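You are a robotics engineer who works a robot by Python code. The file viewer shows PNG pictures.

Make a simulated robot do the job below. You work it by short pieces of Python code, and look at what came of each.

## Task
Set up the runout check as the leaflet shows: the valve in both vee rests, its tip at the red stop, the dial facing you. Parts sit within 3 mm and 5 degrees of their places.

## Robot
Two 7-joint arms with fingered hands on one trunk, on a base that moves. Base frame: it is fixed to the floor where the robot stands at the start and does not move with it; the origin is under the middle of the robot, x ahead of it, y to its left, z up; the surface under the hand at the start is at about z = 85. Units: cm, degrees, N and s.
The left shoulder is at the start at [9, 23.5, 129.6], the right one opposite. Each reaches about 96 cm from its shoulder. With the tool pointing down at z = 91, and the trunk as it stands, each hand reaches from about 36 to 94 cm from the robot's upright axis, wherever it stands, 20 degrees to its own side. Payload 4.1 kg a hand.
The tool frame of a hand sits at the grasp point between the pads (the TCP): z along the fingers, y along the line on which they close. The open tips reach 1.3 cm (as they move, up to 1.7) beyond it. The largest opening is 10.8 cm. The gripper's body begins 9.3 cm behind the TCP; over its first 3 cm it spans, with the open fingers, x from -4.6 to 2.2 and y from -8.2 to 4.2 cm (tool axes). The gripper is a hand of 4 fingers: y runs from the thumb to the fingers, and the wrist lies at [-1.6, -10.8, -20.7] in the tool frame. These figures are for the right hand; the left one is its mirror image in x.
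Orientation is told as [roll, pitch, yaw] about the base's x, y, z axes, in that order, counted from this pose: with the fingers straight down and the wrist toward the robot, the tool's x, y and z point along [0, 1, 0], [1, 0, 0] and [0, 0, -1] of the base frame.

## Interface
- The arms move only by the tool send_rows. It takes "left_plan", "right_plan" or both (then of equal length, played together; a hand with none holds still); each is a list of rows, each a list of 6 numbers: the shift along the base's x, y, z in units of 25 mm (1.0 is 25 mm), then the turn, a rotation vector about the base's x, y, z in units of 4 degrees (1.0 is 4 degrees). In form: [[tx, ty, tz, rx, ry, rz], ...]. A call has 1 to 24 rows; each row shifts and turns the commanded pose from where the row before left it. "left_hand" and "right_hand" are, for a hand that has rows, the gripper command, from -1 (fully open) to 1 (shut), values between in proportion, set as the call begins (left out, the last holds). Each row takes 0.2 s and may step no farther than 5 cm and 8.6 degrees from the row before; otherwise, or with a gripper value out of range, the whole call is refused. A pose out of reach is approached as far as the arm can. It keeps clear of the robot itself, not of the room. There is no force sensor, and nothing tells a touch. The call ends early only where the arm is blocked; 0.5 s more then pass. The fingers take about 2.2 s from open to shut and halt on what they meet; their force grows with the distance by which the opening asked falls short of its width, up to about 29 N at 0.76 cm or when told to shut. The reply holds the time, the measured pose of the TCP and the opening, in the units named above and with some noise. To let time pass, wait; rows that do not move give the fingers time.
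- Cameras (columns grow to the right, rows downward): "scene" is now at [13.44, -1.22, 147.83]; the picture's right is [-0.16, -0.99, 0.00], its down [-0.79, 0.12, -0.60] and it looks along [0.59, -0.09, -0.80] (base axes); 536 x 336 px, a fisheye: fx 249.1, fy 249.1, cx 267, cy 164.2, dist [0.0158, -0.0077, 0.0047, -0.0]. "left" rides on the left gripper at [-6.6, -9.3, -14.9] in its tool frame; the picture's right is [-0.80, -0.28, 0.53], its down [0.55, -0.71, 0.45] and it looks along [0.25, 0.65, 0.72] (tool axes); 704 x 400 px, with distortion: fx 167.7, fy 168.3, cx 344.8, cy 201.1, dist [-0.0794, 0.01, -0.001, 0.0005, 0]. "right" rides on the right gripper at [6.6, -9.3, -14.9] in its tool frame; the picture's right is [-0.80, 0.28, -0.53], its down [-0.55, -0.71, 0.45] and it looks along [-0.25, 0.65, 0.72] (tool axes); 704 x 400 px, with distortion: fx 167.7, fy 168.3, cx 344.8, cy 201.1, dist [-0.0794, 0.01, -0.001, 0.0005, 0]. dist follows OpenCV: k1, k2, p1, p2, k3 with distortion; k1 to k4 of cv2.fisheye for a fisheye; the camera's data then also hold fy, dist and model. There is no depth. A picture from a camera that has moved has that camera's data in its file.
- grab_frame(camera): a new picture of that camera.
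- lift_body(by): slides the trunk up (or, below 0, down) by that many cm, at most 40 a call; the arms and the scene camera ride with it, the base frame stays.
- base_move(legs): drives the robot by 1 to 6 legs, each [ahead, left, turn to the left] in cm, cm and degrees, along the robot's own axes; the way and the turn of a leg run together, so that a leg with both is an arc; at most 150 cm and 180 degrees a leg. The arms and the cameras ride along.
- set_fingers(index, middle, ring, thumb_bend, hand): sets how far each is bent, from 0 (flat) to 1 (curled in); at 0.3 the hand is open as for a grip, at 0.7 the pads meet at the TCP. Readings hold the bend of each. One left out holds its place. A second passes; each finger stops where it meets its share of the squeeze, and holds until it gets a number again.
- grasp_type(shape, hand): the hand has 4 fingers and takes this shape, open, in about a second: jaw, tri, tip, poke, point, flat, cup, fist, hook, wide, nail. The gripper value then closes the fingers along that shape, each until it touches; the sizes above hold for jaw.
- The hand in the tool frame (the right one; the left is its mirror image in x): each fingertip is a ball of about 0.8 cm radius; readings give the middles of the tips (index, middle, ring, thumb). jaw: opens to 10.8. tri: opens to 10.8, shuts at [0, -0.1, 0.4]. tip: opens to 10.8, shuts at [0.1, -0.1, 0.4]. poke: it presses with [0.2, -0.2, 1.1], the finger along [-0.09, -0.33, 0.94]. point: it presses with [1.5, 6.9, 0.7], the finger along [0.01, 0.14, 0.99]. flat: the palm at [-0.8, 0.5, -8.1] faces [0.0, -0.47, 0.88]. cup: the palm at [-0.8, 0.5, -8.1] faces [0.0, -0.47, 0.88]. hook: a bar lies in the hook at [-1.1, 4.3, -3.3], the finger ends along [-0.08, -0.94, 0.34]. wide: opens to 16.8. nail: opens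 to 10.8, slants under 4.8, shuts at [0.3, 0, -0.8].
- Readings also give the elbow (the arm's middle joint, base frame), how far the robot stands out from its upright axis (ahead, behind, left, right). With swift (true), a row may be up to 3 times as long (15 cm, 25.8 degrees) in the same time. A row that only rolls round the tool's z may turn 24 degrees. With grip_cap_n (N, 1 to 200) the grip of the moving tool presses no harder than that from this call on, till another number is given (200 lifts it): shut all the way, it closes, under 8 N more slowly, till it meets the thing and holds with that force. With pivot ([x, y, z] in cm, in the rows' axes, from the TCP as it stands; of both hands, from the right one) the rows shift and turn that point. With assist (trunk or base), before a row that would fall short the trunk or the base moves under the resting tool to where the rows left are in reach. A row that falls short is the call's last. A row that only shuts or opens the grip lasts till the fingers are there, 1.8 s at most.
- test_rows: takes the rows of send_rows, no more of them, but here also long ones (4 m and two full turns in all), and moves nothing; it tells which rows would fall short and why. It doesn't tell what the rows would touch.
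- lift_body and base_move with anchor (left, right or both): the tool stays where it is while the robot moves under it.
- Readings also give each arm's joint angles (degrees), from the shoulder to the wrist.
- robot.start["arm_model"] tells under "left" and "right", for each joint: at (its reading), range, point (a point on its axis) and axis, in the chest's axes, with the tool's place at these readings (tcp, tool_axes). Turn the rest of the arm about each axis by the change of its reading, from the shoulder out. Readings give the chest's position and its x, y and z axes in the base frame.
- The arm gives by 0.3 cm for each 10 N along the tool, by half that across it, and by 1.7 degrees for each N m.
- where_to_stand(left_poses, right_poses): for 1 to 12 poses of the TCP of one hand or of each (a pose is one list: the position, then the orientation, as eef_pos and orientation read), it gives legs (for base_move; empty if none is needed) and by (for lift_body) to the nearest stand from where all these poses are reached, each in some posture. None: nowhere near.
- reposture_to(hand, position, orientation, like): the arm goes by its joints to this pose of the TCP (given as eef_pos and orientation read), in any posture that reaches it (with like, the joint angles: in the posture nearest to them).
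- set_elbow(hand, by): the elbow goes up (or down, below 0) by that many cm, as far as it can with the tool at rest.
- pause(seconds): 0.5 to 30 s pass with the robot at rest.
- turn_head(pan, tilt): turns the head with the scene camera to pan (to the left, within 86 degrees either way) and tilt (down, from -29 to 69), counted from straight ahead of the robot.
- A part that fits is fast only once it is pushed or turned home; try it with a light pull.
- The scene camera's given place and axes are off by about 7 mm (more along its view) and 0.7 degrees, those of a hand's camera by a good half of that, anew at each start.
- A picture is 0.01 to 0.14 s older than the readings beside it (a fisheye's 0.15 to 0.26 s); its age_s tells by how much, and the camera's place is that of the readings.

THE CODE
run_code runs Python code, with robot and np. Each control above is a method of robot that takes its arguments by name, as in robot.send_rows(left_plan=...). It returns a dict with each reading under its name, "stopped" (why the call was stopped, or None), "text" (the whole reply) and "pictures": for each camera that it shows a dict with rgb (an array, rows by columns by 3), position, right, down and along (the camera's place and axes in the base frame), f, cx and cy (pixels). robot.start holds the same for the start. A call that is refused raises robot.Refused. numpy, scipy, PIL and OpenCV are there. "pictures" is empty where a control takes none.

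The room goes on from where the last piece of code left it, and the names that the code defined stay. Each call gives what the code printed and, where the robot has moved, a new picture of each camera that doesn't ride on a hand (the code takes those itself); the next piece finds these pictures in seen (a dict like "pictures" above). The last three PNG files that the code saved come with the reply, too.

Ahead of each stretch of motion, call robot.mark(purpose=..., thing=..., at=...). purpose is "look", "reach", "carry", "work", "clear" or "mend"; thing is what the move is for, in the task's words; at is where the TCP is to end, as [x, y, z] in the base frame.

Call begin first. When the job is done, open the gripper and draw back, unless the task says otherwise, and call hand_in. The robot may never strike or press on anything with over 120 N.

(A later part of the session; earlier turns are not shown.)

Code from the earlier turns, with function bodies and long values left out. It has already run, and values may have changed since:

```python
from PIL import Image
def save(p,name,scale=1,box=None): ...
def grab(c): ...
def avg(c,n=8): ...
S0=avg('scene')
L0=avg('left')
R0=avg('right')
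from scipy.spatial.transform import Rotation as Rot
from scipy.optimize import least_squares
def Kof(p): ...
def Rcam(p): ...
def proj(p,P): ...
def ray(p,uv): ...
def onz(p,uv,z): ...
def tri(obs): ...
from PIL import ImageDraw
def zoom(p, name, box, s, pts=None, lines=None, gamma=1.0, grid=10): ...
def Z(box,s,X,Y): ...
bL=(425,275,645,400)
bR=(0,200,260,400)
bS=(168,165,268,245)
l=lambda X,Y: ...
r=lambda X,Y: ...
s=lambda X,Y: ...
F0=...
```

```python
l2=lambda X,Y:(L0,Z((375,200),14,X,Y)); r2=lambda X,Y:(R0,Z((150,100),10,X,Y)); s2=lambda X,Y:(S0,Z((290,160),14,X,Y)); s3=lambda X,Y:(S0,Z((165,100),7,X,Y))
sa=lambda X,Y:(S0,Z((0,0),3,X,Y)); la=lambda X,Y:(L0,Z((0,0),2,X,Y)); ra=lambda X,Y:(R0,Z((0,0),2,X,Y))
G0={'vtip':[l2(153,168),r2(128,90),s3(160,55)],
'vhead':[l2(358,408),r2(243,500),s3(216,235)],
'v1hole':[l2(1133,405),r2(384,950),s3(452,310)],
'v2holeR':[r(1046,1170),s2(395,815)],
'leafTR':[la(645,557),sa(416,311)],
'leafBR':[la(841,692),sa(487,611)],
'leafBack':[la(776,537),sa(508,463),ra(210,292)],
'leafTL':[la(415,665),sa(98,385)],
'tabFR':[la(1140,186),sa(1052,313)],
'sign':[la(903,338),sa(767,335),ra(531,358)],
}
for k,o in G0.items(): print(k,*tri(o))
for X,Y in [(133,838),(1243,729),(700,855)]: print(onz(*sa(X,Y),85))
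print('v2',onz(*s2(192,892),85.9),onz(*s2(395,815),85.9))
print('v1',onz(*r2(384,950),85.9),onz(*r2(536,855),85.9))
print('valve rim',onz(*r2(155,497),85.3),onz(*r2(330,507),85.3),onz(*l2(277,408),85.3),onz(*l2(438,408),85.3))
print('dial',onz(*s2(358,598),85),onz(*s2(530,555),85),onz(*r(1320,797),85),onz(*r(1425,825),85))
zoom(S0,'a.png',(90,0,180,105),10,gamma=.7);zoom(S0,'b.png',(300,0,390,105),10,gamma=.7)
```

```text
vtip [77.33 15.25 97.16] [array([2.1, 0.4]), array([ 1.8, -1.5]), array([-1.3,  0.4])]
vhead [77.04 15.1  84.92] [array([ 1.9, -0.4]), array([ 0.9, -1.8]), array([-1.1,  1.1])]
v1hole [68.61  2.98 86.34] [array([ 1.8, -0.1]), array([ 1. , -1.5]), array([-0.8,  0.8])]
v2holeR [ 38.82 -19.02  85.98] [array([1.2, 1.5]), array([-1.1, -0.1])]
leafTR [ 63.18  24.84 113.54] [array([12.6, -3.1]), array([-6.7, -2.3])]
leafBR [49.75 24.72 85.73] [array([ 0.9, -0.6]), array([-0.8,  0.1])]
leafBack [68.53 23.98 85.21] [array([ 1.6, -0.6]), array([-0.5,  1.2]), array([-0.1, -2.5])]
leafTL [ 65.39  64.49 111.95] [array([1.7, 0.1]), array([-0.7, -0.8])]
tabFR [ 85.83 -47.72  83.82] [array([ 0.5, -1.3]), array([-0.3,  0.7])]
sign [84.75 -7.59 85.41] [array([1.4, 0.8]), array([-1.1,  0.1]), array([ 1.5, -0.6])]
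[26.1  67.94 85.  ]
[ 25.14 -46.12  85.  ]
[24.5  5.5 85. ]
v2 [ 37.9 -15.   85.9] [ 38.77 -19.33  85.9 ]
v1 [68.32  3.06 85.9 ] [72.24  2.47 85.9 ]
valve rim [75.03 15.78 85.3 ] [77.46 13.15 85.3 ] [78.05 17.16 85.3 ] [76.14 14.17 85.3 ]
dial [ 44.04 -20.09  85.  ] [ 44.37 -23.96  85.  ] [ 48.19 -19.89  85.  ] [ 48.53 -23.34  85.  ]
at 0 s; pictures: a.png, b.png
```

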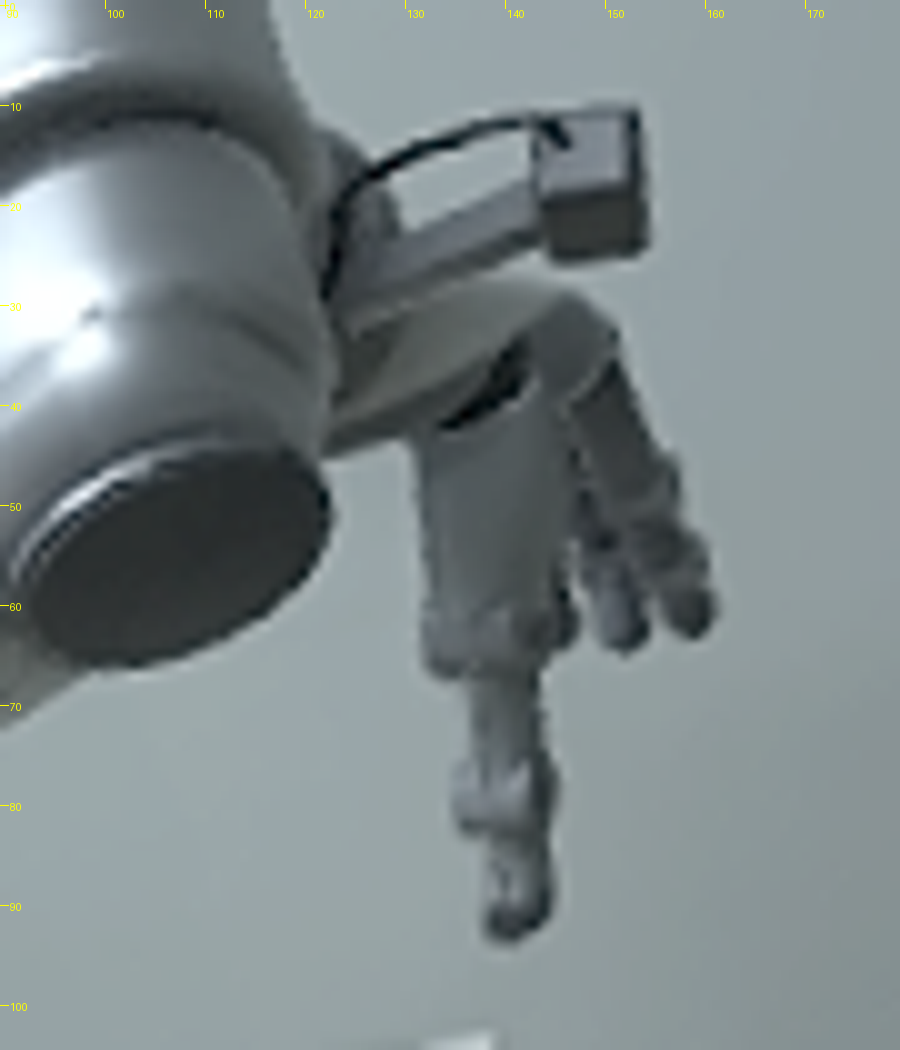

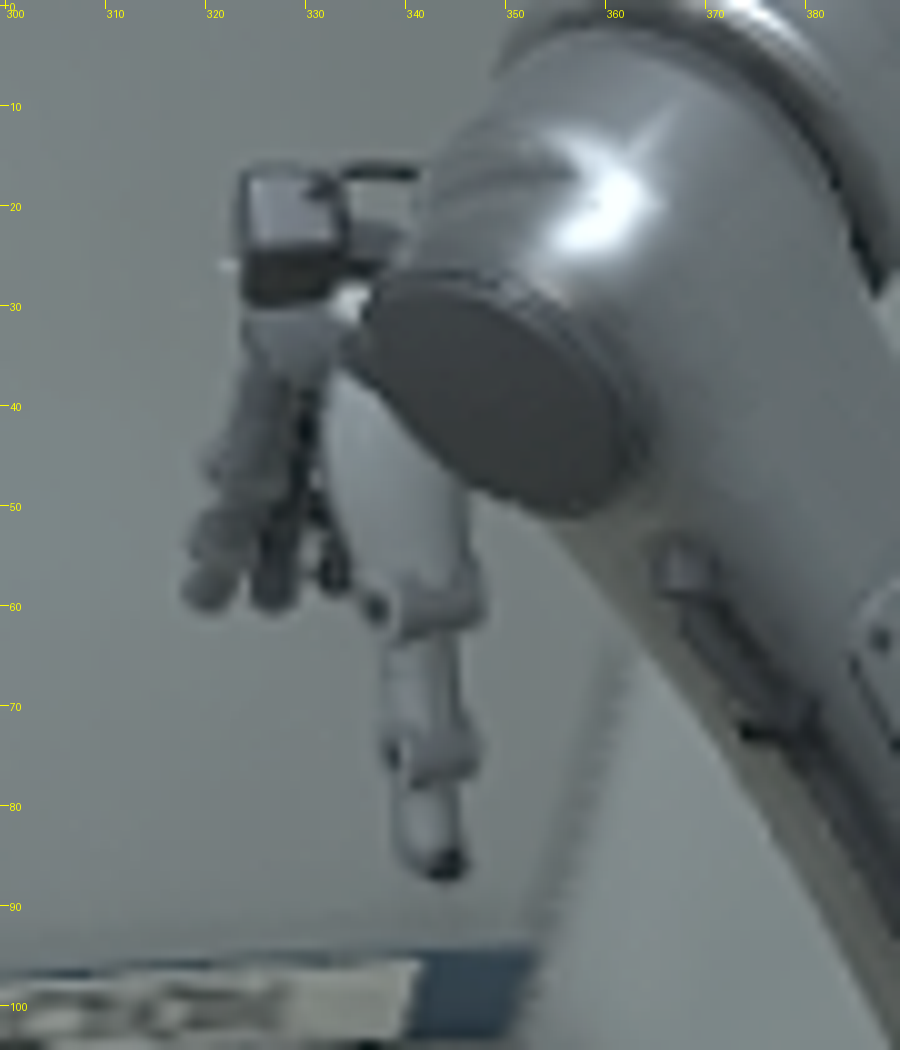

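```python
RT0=np.array([[0,1,0],[1,0,0],[0,0,-1.]])
def Rof(o): return Rot.from_euler('xyz',o,degrees=True).as_matrix()@RT0
def oof(R): return Rot.from_matrix(R@RT0.T).as_euler('xyz',degrees=True)
robot.mark(purpose='reach',thing='vee rests',at=[70.4,2.7,87.8])
r1=robot.grasp_type(shape='tip',hand='left')
robot.mark(purpose='reach',thing='vee rests',at=[38.4,-17.1,87.8])
last=robot.grasp_type(shape='tip',hand='right')
print(last['text'])
S1=avg('scene');L1=avg('left');R1=avg('right')
g=robot.grab_frame(camera='left');print(g.keys(),g['text'])
a=zoom(S1,None,(110,0,180,105),9,gamma=.7);b=zoom(S1,None,(305,0,375,105),9,gamma=.7)
def hcat(ims,name):
    W=sum(i.width for i in ims);H=max(i.height for i in ims);o=Image.new('RGB',(W,H));x=0
    for i in ims:o.paste(i,(x,0));x+=i.width
    o.save(name)
hcat([a,b],'a.png')
hcat([zoom(L1,None,(240,140,400,320),5,gamma=.7),zoom(R1,None,(300,140,460,320),5,gamma=.7)],'b.png')
```

```text
clock: 1.8
left_eef_pos: [64.03, 18.38, 119.91]
left_orientation: [0.0, 0.1, 0.1]
left_opening: 10.37
left_shape: tip
left_bend: [0.31, 0.93, 0.95, 0.31]
left_fingertips: [[-0.07, 6.09, 0.39], [1.03, -0.43, -4.95], [2.78, -0.82, -6.08], [0.72, -6.14, 0.22]]
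left_joint angles: [67.1, 56.3, -44.4, 122.9, 58.1, -97.8, 70.1]
left_elbow: [38.44, 47.99, 126.73]
right_eef_pos: [63.43, -24.83, 116.21]
right_orientation: [-0.1, 0.1, 0.0]
right_opening: 9.98
right_shape: tip
right_bend: [0.31, 0.9, 0.93, 0.31]
right_fingertips: [[0.13, 6.16, 0.29], [-1.04, -0.44, -4.56], [-2.77, -0.76, -5.69], [-0.68, -6.12, 0.19]]
right_joint angles: [46.5, 37.0, -15.4, 122.5, 38.7, -115.6, 44.9]
right_elbow: [36.81, -42.02, 110.73]
trunk travel left (down, up): [-79.0, 15.0]
robot x, y, heading: [-0.38, -0.22, 0.2]
stands out: [71.0, 28.9, 55.7, 50.1]
chest position: [0.52, 0.11, 128.32]
chest axes: [[1.0, 0.0, -0.0043], [0.0, 1.0, 0.0], [0.0043, 0.0, 1.0]]
head pan, tilt: [-9.0, 53.1]
dict_keys(['stopped', 'text', 'taken', 'pictures']) taken
at 3 s; pictures: scene, a.png, b.png
```

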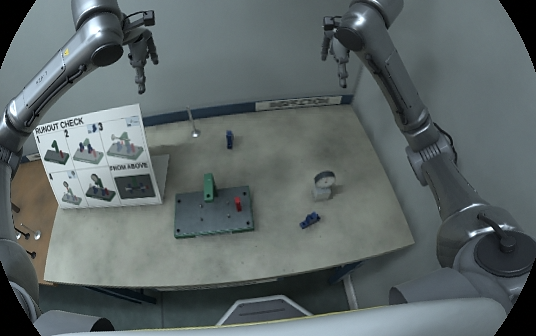

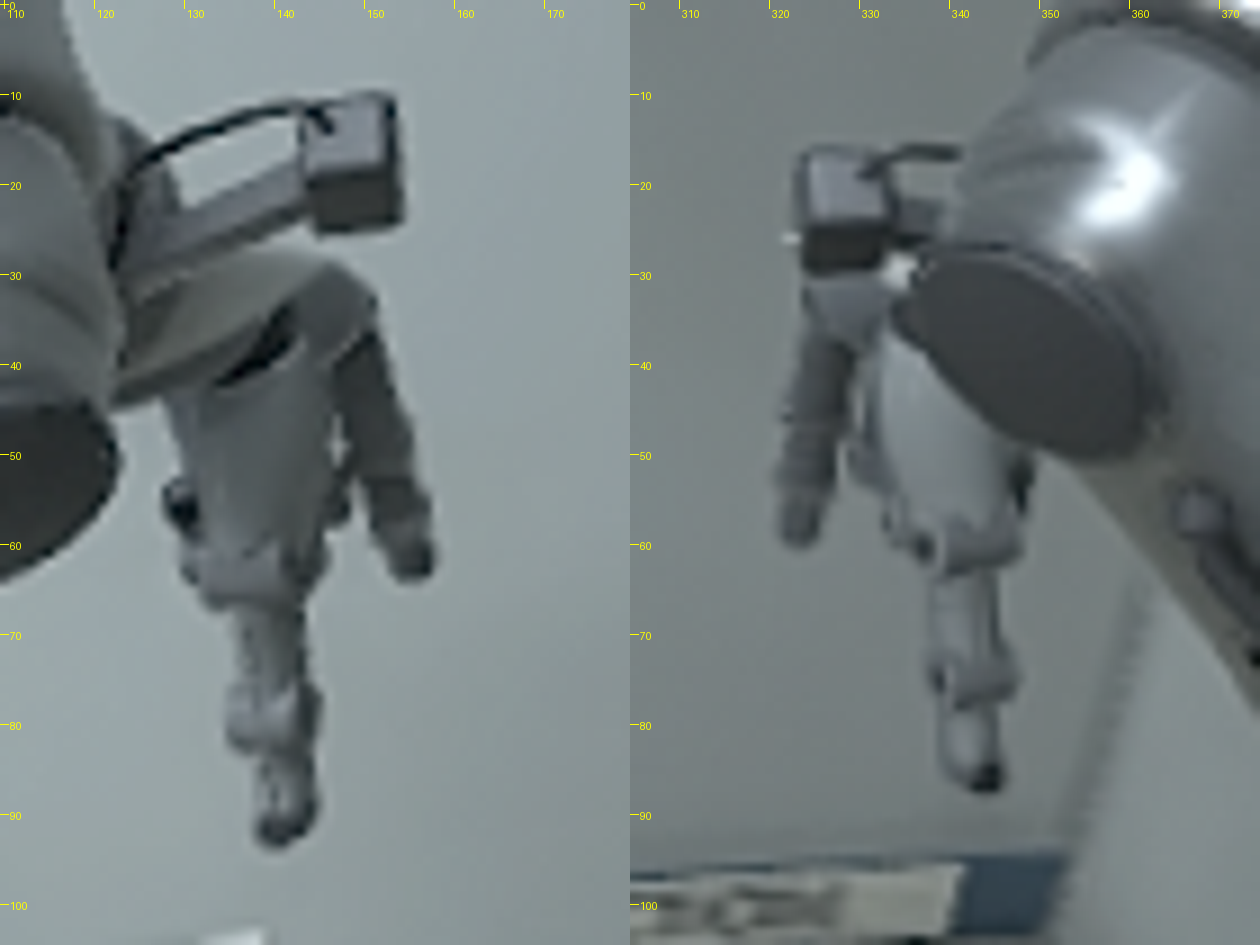

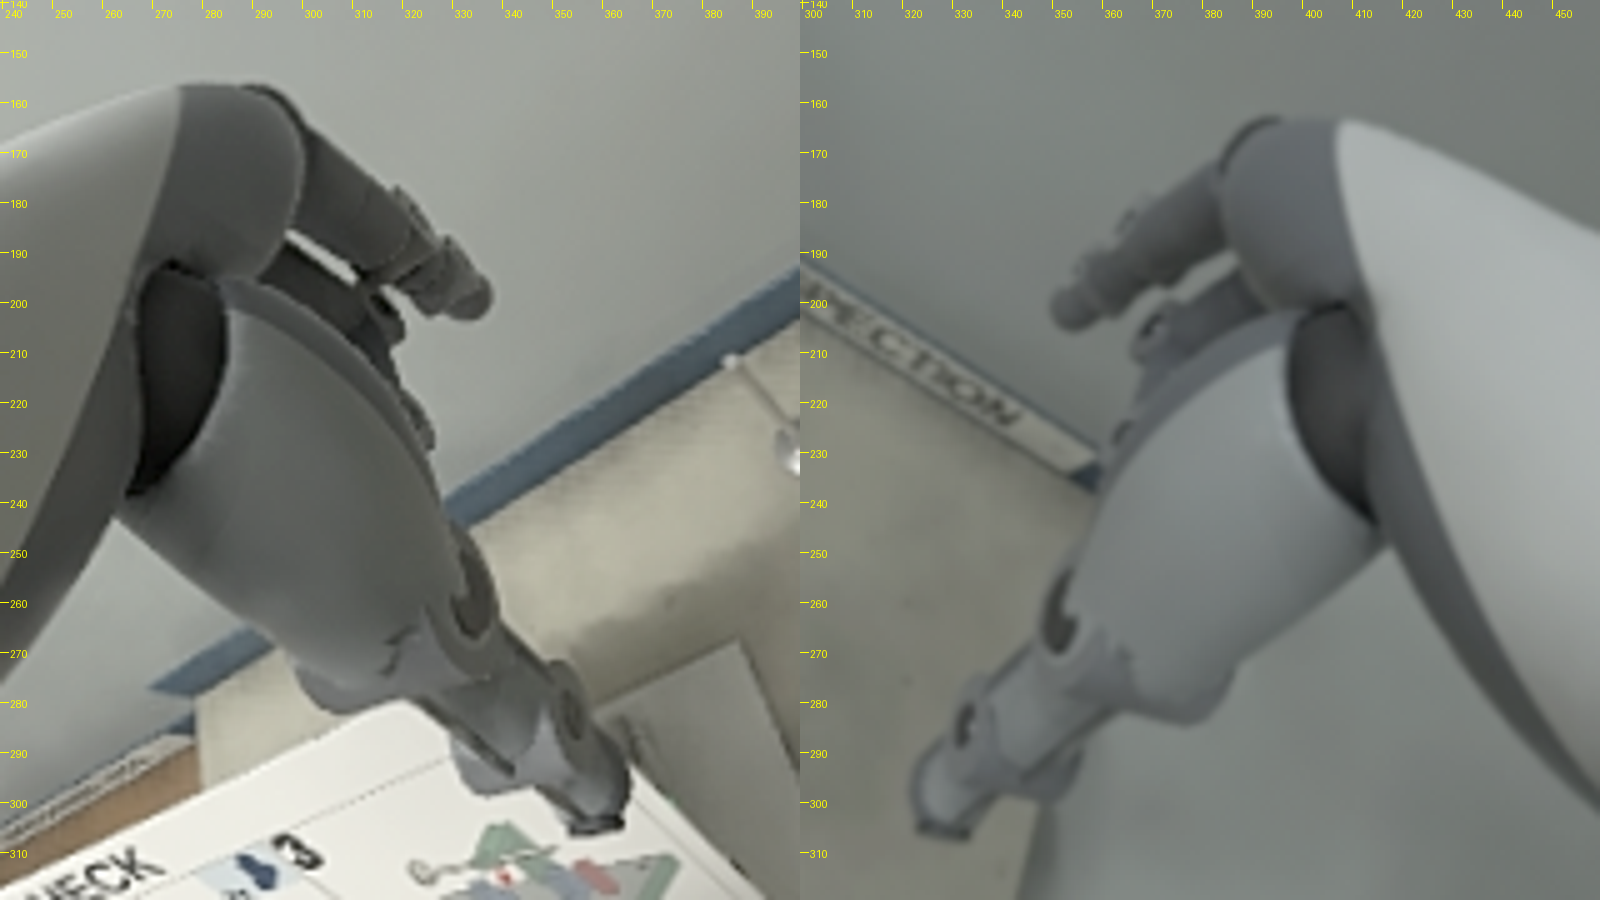

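```python
from scipy.spatial.transform import Slerp
AM=robot.start['arm_model']
def fk(hand,q,rd=None):
    rd=rd or last; m=AM[hand]; C=np.array(rd['chest axes']).T; c=np.array(rd['chest position'])
    R=np.eye(3);t=np.zeros(3);pts=[]
    for i in range(7):
        p=np.array(m['point'][i]);a=np.array(m['axis'][i]);a=a/np.linalg.norm(a)
        pts.append(R@p+t)
        Ri=Rot.from_rotvec(a*np.radians(q[i]-m['at'][i])).as_matrix()
        t=R@(p-Ri@p)+t;R=R@Ri
    return c+C@(R@np.array(m['tcp'])+t),C@R@np.array(m['tool_axes']).T,np.array(pts)@C.T+c
def ik(hand,P,R,q0,rd=None,w=0.004):
    rg=np.array(AM[hand]['range'])
    def f(q):
        p,r,_=fk(hand,q,rd);return np.r_[p-P,30*Rot.from_matrix(r@R.T).as_rotvec(),w*(q-q0)]
    s=least_squares(f,np.clip(q0,rg[:,0]+1,rg[:,1]-1),bounds=(rg[:,0],rg[:,1]));return s.x,np.linalg.norm(s.fun[:6])
CMD={h:(np.array(robot.start[h+'_eef_pos'],float),Rof(robot.start[h+'_orientation'])) for h in('left','right')}
def mkpath(start,wps,n=None,v=3.0,w=6.0,smooth=True):
    # smooth path through waypoints [(P,R)..]; returns list of poses
    Ps=np.array([start[0]]+[np.array(x[0],float) for x in wps]);Rs=Rot.from_matrix([start[1]]+[x[1] for x in wps])
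    seg=np.array([max(np.linalg.norm(Ps[i+1]-Ps[i])/v,np.degrees((Rs[i+1]*Rs[i].inv()).magnitude())/w,1e-3) for i in range(len(wps))])
    T=np.r_[0,np.cumsum(seg)]
    if n is None: n=max(1,int(np.ceil(T[-1]*1.25)))
    u=np.arange(1,n+1)/n
    e=0.5*u+0.5*(3*u**2-2*u**3) if smooth else u
    t=np.clip(e*T[-1],0,T[-1])
    from scipy.interpolate import PchipInterpolator as PC
    P=PC(T,Ps)(t);R=Slerp(T,Rs)(t).as_matrix()
    return list(zip(P,R))
def rows(start,path):
    out=[];p,R=start
    for P2,R2 in path:
        out.append([float(x) for x in np.r_[(P2-p)/2.5,np.degrees(Rot.from_matrix(R2@R.T).as_rotvec())/4]]);p,R=P2,R2
    return out
def go(hand,wps,grip=None,n=None,v=3.0,w=6.0,smooth=True,**kw):
    global last
    path=mkpath(CMD[hand],wps,n,v,w,smooth)
    for i in range(0,len(path),24):
        ch=path[i:i+24];a={hand+'_plan':rows(CMD[hand],ch)}
        if grip is not None and i==0:a[hand+'_hand']=grip
        last=robot.send_rows(**a,**kw)
        if last['stopped']:
            print('STOPPED',last['stopped']);CMD[hand]=(np.array(last[hand+'_eef_pos']),Rof(last[hand+'_orientation']));break
        CMD[hand]=ch[-1]
    st(hand)
def st(hand):
    print(hand,'t',last['clock'],'pos',last[hand+'_eef_pos'],last[hand+'_orientation'],'cmd',CMD[hand][0],oof(CMD[hand][1]),'open',last[hand+'_opening'],'tips',last[hand+'_fingertips'],'q',last[hand+'_joint angles'],'elb',last[hand+'_elbow'],'chest',last['chest position'],last['robot x, y, heading'])
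def test(hand,wps,start=None):
    rw=rows(CMD[hand],[(np.array(p,float),R) for p,R in wps])
    r=robot.test_rows(**{hand+'_plan':rw});print(r['text']);return r
for h in('left','right'):
    p,R,pts=fk(h,last[h+'_joint angles']);print(p,oof(R),pts[3])
r=test('left',[([69,3,96],Rof([0,0,-8])),([70.4,2.7,87.8],Rof([0,0,-8])),([68,4,101],Rof([0,0,-8])),([44.3,13,101],Rof([0,0,0])),([44.3,12.15,90],Rof([0,0,0]))]);print(r.keys())
for yw in(-77,103):
    r=test('right',[([38.4,-17,100],Rof([0,0,yw])),([38.4,-17.1,87.8],Rof([0,0,yw])),([38.4,-17,100],Rof([0,0,yw])),([44.3,3,101],Rof([0,0,0])),([44.3,4.6,90],Rof([0,0,0]))])
```

```text
[ 63.48  18.58 120.23] [ 0.06 -0.16 -0.01] [ 38.49  48.04 126.68]
[ 62.76 -24.63 116.58] [-0.03 -0.17 -0.01] [ 36.96 -41.99 110.83]
left hand would fall short: row 4, 5 (row 4: joint 4, 6 at its end (1 is at the shoulder); short by 4.0 cm and 1.0 degrees; another posture of the arm reaches the last pose; with assist the robot looks for a place from which the rows are in reach)
left fingertips at the last pose, as now bent (base frame): [[50.2, 12.1, 89.7], [43.8, 13.2, 95.1], [43.4, 14.9, 96.1], [38.1, 12.9, 89.8]]
dict_keys(['stopped', 'text', 'left hand would fall short', 'left fingertips at the last pose, as now bent (base frame)', 'pictures'])
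right hand would fall short: row 1, 2, 3, 4 (row 1: joint 4, 6 at its end (1 is at the shoulder); short by 16.7 cm and 41.0 degrees; another posture of the arm reaches the last pose; with assist the robot looks for a place from which the rows are in reach)
right fingertips at the last pose, as now bent (base frame): [[50.1, 4.7, 89.9], [43.6, 3.7, 95.3], [43.3, 2.0, 96.1], [37.9, 4.0, 90.0]]
right hand would fall short: row 4, 5 (row 4: joint 4, 5 at its end (1 is at the shoulder); short by 13.7 cm and 69.0 degrees; another posture of the arm reaches the last pose; with assist the robot looks for a place from which the rows are in reach)
right fingertips at the last pose, as now bent (base frame): [[50.1, 4.7, 89.9], [43.6, 3.7, 95.3], [43.3, 2.0, 96.1], [37.9, 4.0, 90.0]]
at 6 s; pictures: scene
```

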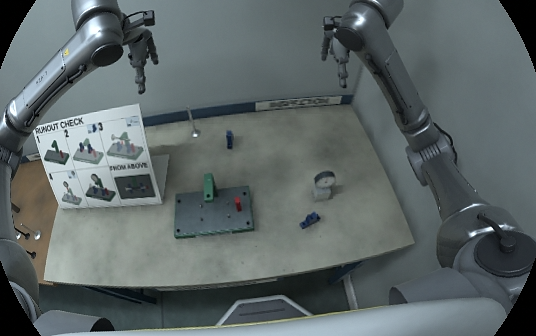

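```python
def rdz(dz,dx=0):
    d=dict(last);d['chest position']=list(np.array(last['chest position'])+[0.55+dx,-0.2,dz-0.33]);return d
def ikm(hand,P,R,q0,rd):
    rg=np.array(AM[hand]['range'])
    def f(q):
        p,r,_=fk(hand,q,rd);m=np.minimum(q-rg[:,0],rg[:,1]-q)
        return np.r_[p-P,30*Rot.from_matrix(r@R.T).as_rotvec(),0.001*(q-q0),0.01*np.maximum(0,25-m)]
    s=least_squares(f,np.clip(q0,rg[:,0]+1,rg[:,1]-1),bounds=(rg[:,0],rg[:,1]));q=s.x
    return q,np.linalg.norm(s.fun[:6]),np.minimum(q-rg[:,0],rg[:,1]-q)
def sim(hand,wps,rd,q0=None,start=None,verbose=True):
    q=np.array(q0 if q0 is not None else last[hand+'_joint angles']);start=start or fk(hand,q,rd)[:2];res=[]
    for P,R in wps:
        for p,r in mkpath(start,[(P,R)],v=12,w=25,smooth=False): q,e,m=ikm(hand,p,r,q,rd)
        start=(np.array(P,float),R);res.append((q,e,m.min()))
        if verbose: print('  ',np.array(P,float),np.round(oof(R)),'q',np.round(q),'err %.1f margin %.0f j%d'%(e,m.min(),m.argmin()+1),'elb',np.round(fk(hand,q,rd)[2][3]))
    return res
O=lambda *o:Rof(o)
for dz in(0,12):
    rd=rdz(dz);print('dz',dz)
    print(' left V2');sim('left',[([38.4,-17.1,98],O(0,0,-77)),([38.4,-17.1,87.8],O(0,0,-77)),([42,13,99],O(0,0,0)),([44.3,12.15,90],O(0,0,0))],rd)
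    print(' left V1');sim('left',[([70.4,2.7,87.8],O(0,0,-8)),([44.3,13,101],O(0,0,0)),([44.3,12.15,90],O(0,0,0))],rd)
    print(' right V1');sim('right',[([70.4,2.7,87.8],O(0,0,-8)),([44.3,3,99],O(0,0,0)),([44.3,4.6,90],O(0,0,0)),([46,-22,93],O(0,0,0)),([44.3,8.4,108],O(0,0,0))],rd)
    print(' right V2');sim('right',[([38.4,-17.1,98],O(0,0,103)),([38.4,-17.1,87.8],O(0,0,103)),([44.3,3,99],O(0,0,0)),([44.3,4.6,90],O(0,0,0))],rd)
```

```text
dz 0
 left V2
   [ 38.4 -17.1  98. ] [  0.   0. -77.] q [ 42.   7. -61. 125.  36. -90.  20.] err 0.0 margin 19 j4 elb [ 35.  22. 100.]
   [ 38.4 -17.1  87.8] [  0.   0. -77.] q [ 28.   6. -64. 116.  26. -82.   8.] err 0.0 margin 28 j4 elb [27. 23. 95.]
   [42. 13. 99.] [0. 0. 0.] q [   5.  -14.  -28.  143.  -30. -115.    6.] err 0.0 margin 0 j6 elb [13. 13. 92.]
   [44.3  12.15 90.  ] [0. 0. 0.] q [ -3.  -2. -33. 133. -21. -98.  21.] err 0.0 margin 11 j4 elb [ 8. 21. 90.]
 left V1
   [70.4  2.7 87.8] [ 0.  0. -8.] q [ 55.  29. -71.  90.  26. -68.  72.] err 0.0 margin 47 j6 elb [ 41.  34. 110.]
   [ 44.3  13.  101. ] [0. 0. 0.] q [  10.  -22.  -20.  140.  -33. -115.   -3.] err 0.0 margin 0 j6 elb [16.  8. 94.]
   [44.3  12.15 90.  ] [0. 0. 0.] q [ -3.  -2. -33. 133. -21. -98.  21.] err 0.0 margin 11 j4 elb [ 8. 21. 90.]
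 right V1
   [70.4  2.7 87.8] [ 0.  0. -8.] q [ 59.  18. -73.  82.  24. -80.  87.] err 0.0 margin 35 j6 elb [ 43. -27. 110.]
   [44.3  3.  99. ] [0. 0. 0.] q [  94.   28. -107.  139.   42.  -91.  139.] err 0.0 margin 5 j4 elb [ 48. -27. 133.]
   [44.3  4.6 90. ] [0. 0. 0.] q [  83.   21. -113.  129.   32.  -90.  139.] err 0.0 margin 15 j4 elb [ 48. -25. 124.]
   [ 46. -22.  93.] [0. 0. 0.] q [  76.   69. -123.  143.    6.  -70.  121.] err 0.0 margin 1 j4 elb [ 34. -53. 131.]
   [ 44.3   8.4 108. ] [0. 0. 0.] q [ 126.   22. -112.  136.   62.  -67.  147.] err 0.0 margin 8 j4 elb [ 41. -17. 152.]
 right V2
   [ 38.4 -17.1  98. ] [  0.   0. 103.] q [ 19.  48. -20. 143.  88. -91. -31.] err 0.0 margin 1 j4 elb [ 22. -51. 105.]
   [ 38.4 -17.1  87.8] [  0.   0. 103.] q [  9.  40. -25. 135.  74. -90. -45.] err 0.0 margin 9 j4 elb [ 16. -48.  99.]
   [44.3  3.  99. ] [0. 0. 0.] q [  93.   28. -107.  139.   42.  -91.  139.] err 0.0 margin 5 j4 elb [ 48. -27. 133.]
   [44.3  4.6 90. ] [0. 0. 0.] q [  83.   21. -113.  129.   32.  -90.  139.] err 0.0 margin 15 j4 elb [ 48. -25. 124.]
dz 12
 left V2
   [ 38.4 -17.1  98. ] [  0.   0. -77.] q [ 25.   5. -63. 114.  24. -80.   4.] err 0.0 margin 28 j2 elb [ 25.  23. 106.]
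   [ 38.4 -17.1  87.8] [  0.   0. -77.] q [ 20.   6. -67. 101.  21. -65.  -1.] err 0.0 margin 29 j2 elb [ 22.  24. 104.]
   [42. 13. 99.] [0. 0. 0.] q [ -9.   0. -34. 133. -22. -91.  22.] err 0.0 margin 11 j4 elb [  4.  22. 102.]
   [44.3  12.15 90.  ] [0. 0. 0.] q [-11.   2. -33. 118. -21. -75.  28.] err 0.0 margin 25 j2 elb [  3.  23. 102.]
 left V1
   [70.4  2.7 87.8] [ 0.  0. -8.] q [ 48.  21. -75.  73.  18. -55.  72.] err 0.0 margin 44 j2 elb [ 38.  31. 117.]
   [ 44.3  13.  101. ] [0. 0. 0.] q [ -4.   0. -32. 133. -20. -96.  22.] err 0.0 margin 11 j4 elb [  8.  22. 102.]
   [44.3  12.15 90.  ] [0. 0. 0.] q [-11.   2. -33. 118. -21. -75.  28.] err 0.0 margin 25 j2 elb [  3.  24. 102.]
 right V1
   [70.4  2.7 87.8] [ 0.  0. -8.] q [ 50.  10. -74.  63.  14. -66.  86.] err 0.0 margin 33 j2 elb [ 39. -23. 116.]
   [44.3  3.  99. ] [0. 0. 0.] q [  75.   23. -112.  127.   25.  -92.  134.] err 0.0 margin 17 j4 elb [ 46. -28. 131.]
   [44.3  4.6 90. ] [0. 0. 0.] q [  68.   17. -118.  113.   19.  -86.  135.] err 0.0 margin 29 j6 elb [ 45. -25. 126.]
   [ 46. -22.  93.] [0. 0. 0.] q [  62.   60. -122.  127.   -5.  -67.  125.] err 0.0 margin 17 j4 elb [ 35. -51. 133.]
   [ 44.3   8.4 108. ] [0. 0. 0.] q [  92.   18. -107.  130.   43.  -91.  140.] err 0.0 margin 14 j4 elb [ 48. -21. 142.]
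 right V2
   [ 38.4 -17.1  98. ] [  0.   0. 103.] q [  8.  39. -25. 133.  72. -90. -47.] err 0.0 margin 11 j4 elb [ 15. -47. 110.]
   [ 38.4 -17.1  87.8] [  0.   0. 103.] q [  2.  31. -27. 119.  63. -87. -61.] err 0.0 margin 25 j4 elb [ 12. -43. 107.]
   [44.3  3.  99. ] [0. 0. 0.] q [  6.  -3. -54. 115. -27. -98.  46.] err 0.0 margin 17 j6 elb [ 13. -19. 102.]
   [44.3  4.6 90. ] [0. 0. 0.] q [  6.   2. -59. 103. -26. -86.  59.] err 0.0 margin 25 j2 elb [ 13. -22. 102.]
at 6 s; pictures: none, as the robot has not moved
```

```python
def testz(hand,wps,dz): return test(hand,[(np.array(p,float)-[0,0,dz],R) for p,R in wps])
dz=13
print('left V2');r=testz('left',[([63,18,120],O(0,0,0)),([42,-12,102],O(0,0,-70)),([38.4,-17.1,87.8],O(0,0,-77)),([38.4,-17.1,94],O(0,0,-77)),([37,0,96],O(0,0,-40)),([39,13,95],O(-8,0,-10)),([44.3,12.15,93],O(-8,0,0)),([44.3,12.15,90],O(-8,0,0))],dz)
print('left V1');r=testz('left',[([63,18,120],O(0,0,0)),([70.4,2.7,87.8],O(-8,0,-8)),([68,6,97],O(-8,0,-8)),([55,14,97],O(-8,0,0)),([44.3,13,95],O(-8,0,0)),([44.3,12.15,90],O(-8,0,0)),([44.3,15,102],O(-8,0,0))],dz)
print('right V1');r=testz('right',[([63,-24,116],O(0,0,0)),([70.4,2.7,87.8],O(8,0,-8)),([68,2,97],O(8,0,-8)),([44.3,4,97],O(8,0,0)),([44.3,4.6,90],O(8,0,0)),([44.3,3,102],O(8,0,0))],dz)
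print('right V2');r=testz('right',[([63,-24,116],O(0,0,0)),([40,-17.1,102],O(0,0,103)),([38.4,-17.1,87.8],O(0,0,103)),([38.4,-17.1,98],O(0,0,103)),([44.3,2,98],O(8,0,0)),([44.3,4.6,90],O(8,0,0))],dz)
print('right dial');r=testz('right',[([63,-24,116],O(0,0,0)),([46,-22,104],O(0,0,0)),([46,-22,93],O(0,0,0)),([46,-22,106],O(0,0,0)),([44.3,8.4,109],O(0,0,0)),([44.3,8.4,101],O(0,0,0))],dz)
```

```text
left V2
every row is in reach
left fingertips at the last pose, as now bent (base frame): [[50.2, 12.1, 76.7], [43.8, 13.9, 81.9], [43.4, 15.7, 82.6], [38.1, 12.9, 76.7]]
left V1
every row is in reach
left fingertips at the last pose, as now bent (base frame): [[50.2, 14.9, 88.7], [43.8, 16.8, 93.9], [43.4, 18.6, 94.6], [38.1, 15.7, 88.7]]
right V1
every row is in reach
right fingertips at the last pose, as now bent (base frame): [[50.1, 3.1, 88.9], [43.6, 1.4, 94.1], [43.3, -0.4, 94.6], [37.9, 2.4, 88.9]]
right V2
every row is in reach
right fingertips at the last pose, as now bent (base frame): [[50.1, 4.7, 76.9], [43.6, 3.0, 82.1], [43.3, 1.2, 82.6], [37.9, 4.0, 76.9]]
right dial
every row is in reach
right fingertips at the last pose, as now bent (base frame): [[50.1, 8.5, 87.9], [43.6, 7.5, 93.3], [43.3, 5.8, 94.1], [37.9, 7.8, 88.0]]
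at 8 s; pictures: scene
```

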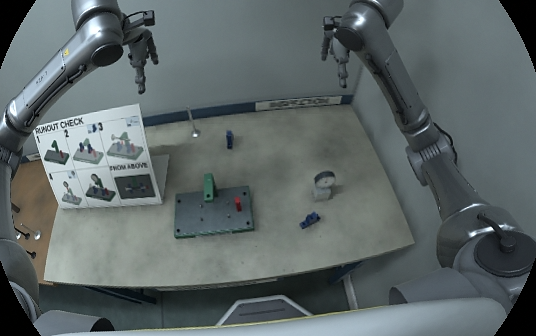

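```python
robot.mark(purpose='reach',thing='near vee rest',at=[38.4,-17.1,87.8])
last=robot.lift_body(by=13,anchor='both');print(last['text'])
for h in('left','right'): CMD[h]=(np.array(last[h+'_eef_pos'],float),Rof(last[h+'_orientation']))
V={'S0':S1,'L0':L1,'R0':R1}
def snap(name,cams=('left','right','scene'),n=6):
    for c in cams: V[c[0].upper()+name]=avg(c,n)
go('left',[([48,-4,105],O(0,0,-48))],grip=0.05)
snap('a')
save(V['La'],'a.png',2)
```

```text
clock: 10.2
left_eef_pos: [63.98, 18.43, 119.79]
left_orientation: [0.0, 0.1, 0.1]
left_opening: 10.37
left_shape: tip
left_bend: [0.31, 0.93, 0.95, 0.31]
left_fingertips: [[-0.07, 6.09, 0.39], [1.03, -0.43, -4.95], [2.78, -0.82, -6.08], [0.72, -6.14, 0.22]]
left_joint angles: [54.4, 53.9, -52.1, 123.3, 42.1, -88.8, 71.8]
left_elbow: [35.86, 48.63, 131.97]
right_eef_pos: [63.3, -24.73, 116.22]
right_orientation: [-0.1, 0.1, 0.0]
right_opening: 9.98
right_shape: tip
right_bend: [0.31, 0.93, 0.95, 0.31]
right_fingertips: [[0.0, 6.06, 0.35], [-0.91, -0.33, -5.08], [-2.64, -0.69, -6.0], [-0.68, -6.12, 0.19]]
right_joint angles: [32.3, 35.6, -22.2, 120.9, 27.2, -100.4, 42.9]
right_elbow: [30.26, -43.04, 116.93]
trunk travel left (down, up): [-92.0, 2.0]
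robot x, y, heading: [-0.38, -0.22, 0.2]
stands out: [71.0, 28.9, 56.2, 51.0]
chest position: [0.55, 0.16, 141.45]
chest axes: [[1.0, 0.0, -0.004], [0.0, 1.0, 0.0], [0.004, 0.0, 1.0]]
head pan, tilt: [-9.0, 53.1]
left t 14.1 pos [48.0, -3.78, 105.03] [-0.1, 0.1, -47.8] cmd [ 48.  -4. 105.] [  0.   0. -48.] open 5.1 tips [[-0.06, 3.28, 0.52], [0.93, -0.33, -5.07], [2.78, -0.82, -6.08], [0.24, -3.32, 0.25]] q [48.0, 34.2, -74.5, 126.8, 26.0, -71.8, 52.0] elb [37.06, 39.14, 121.4] chest [0.53, -0.06, 141.32] [-0.38, -0.22, 0.2]
at 15 s; pictures: scene, a.png
```

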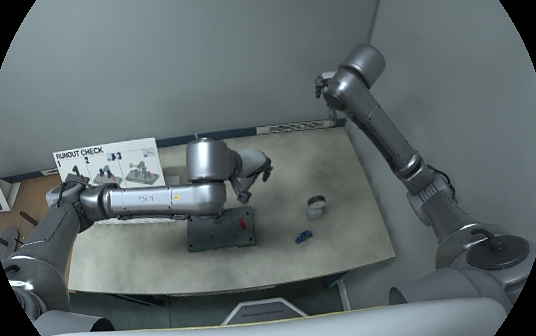

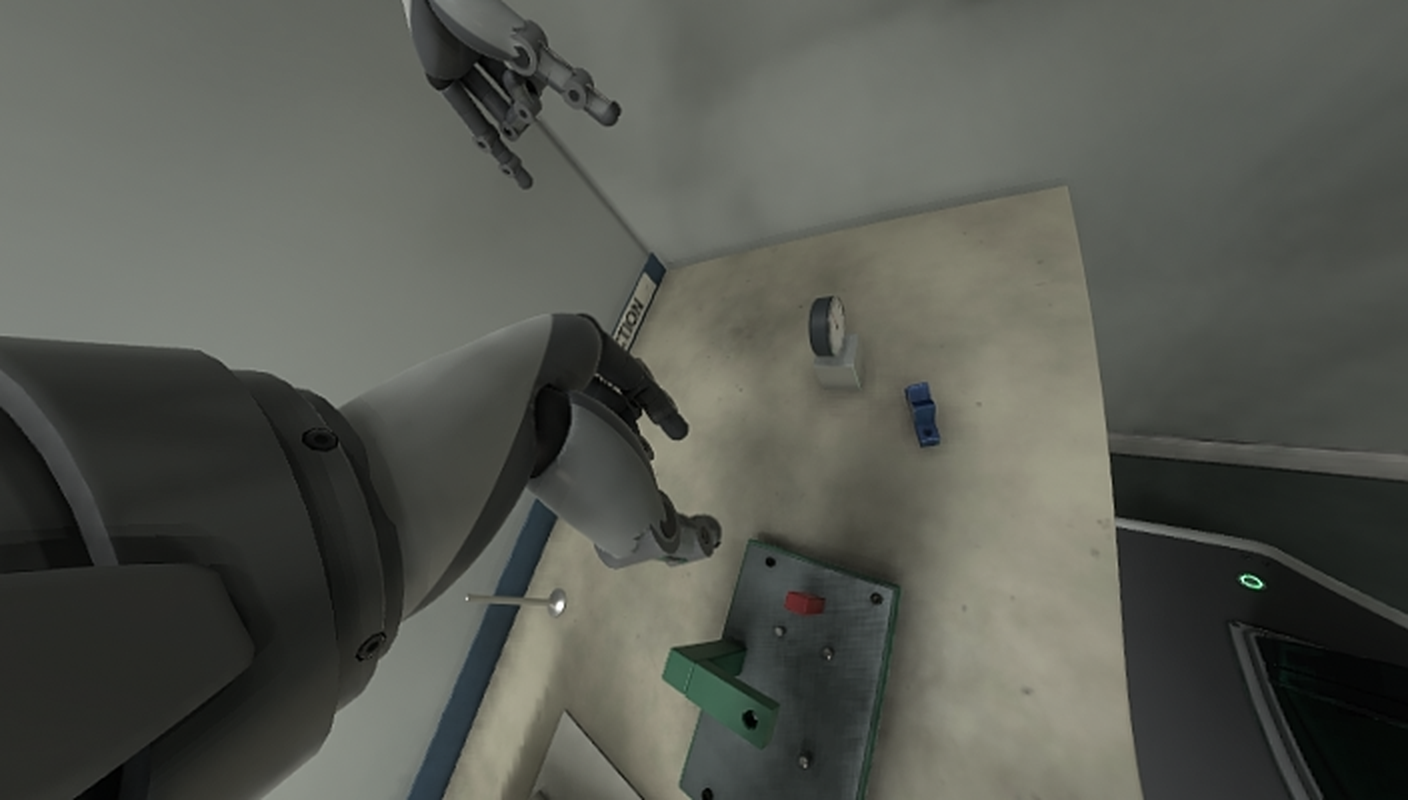

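```python
zoom(V['La'],'a.png',(325,262,460,400),9,gamma=.6);zoom(V['La'],'b.png',(395,140,480,230),13,gamma=.7);zoom(V['La'],'c.png',(195,0,320,100),10,gamma=.6)
```

```text
at 15 s; pictures: a.png, b.png, c.png
```

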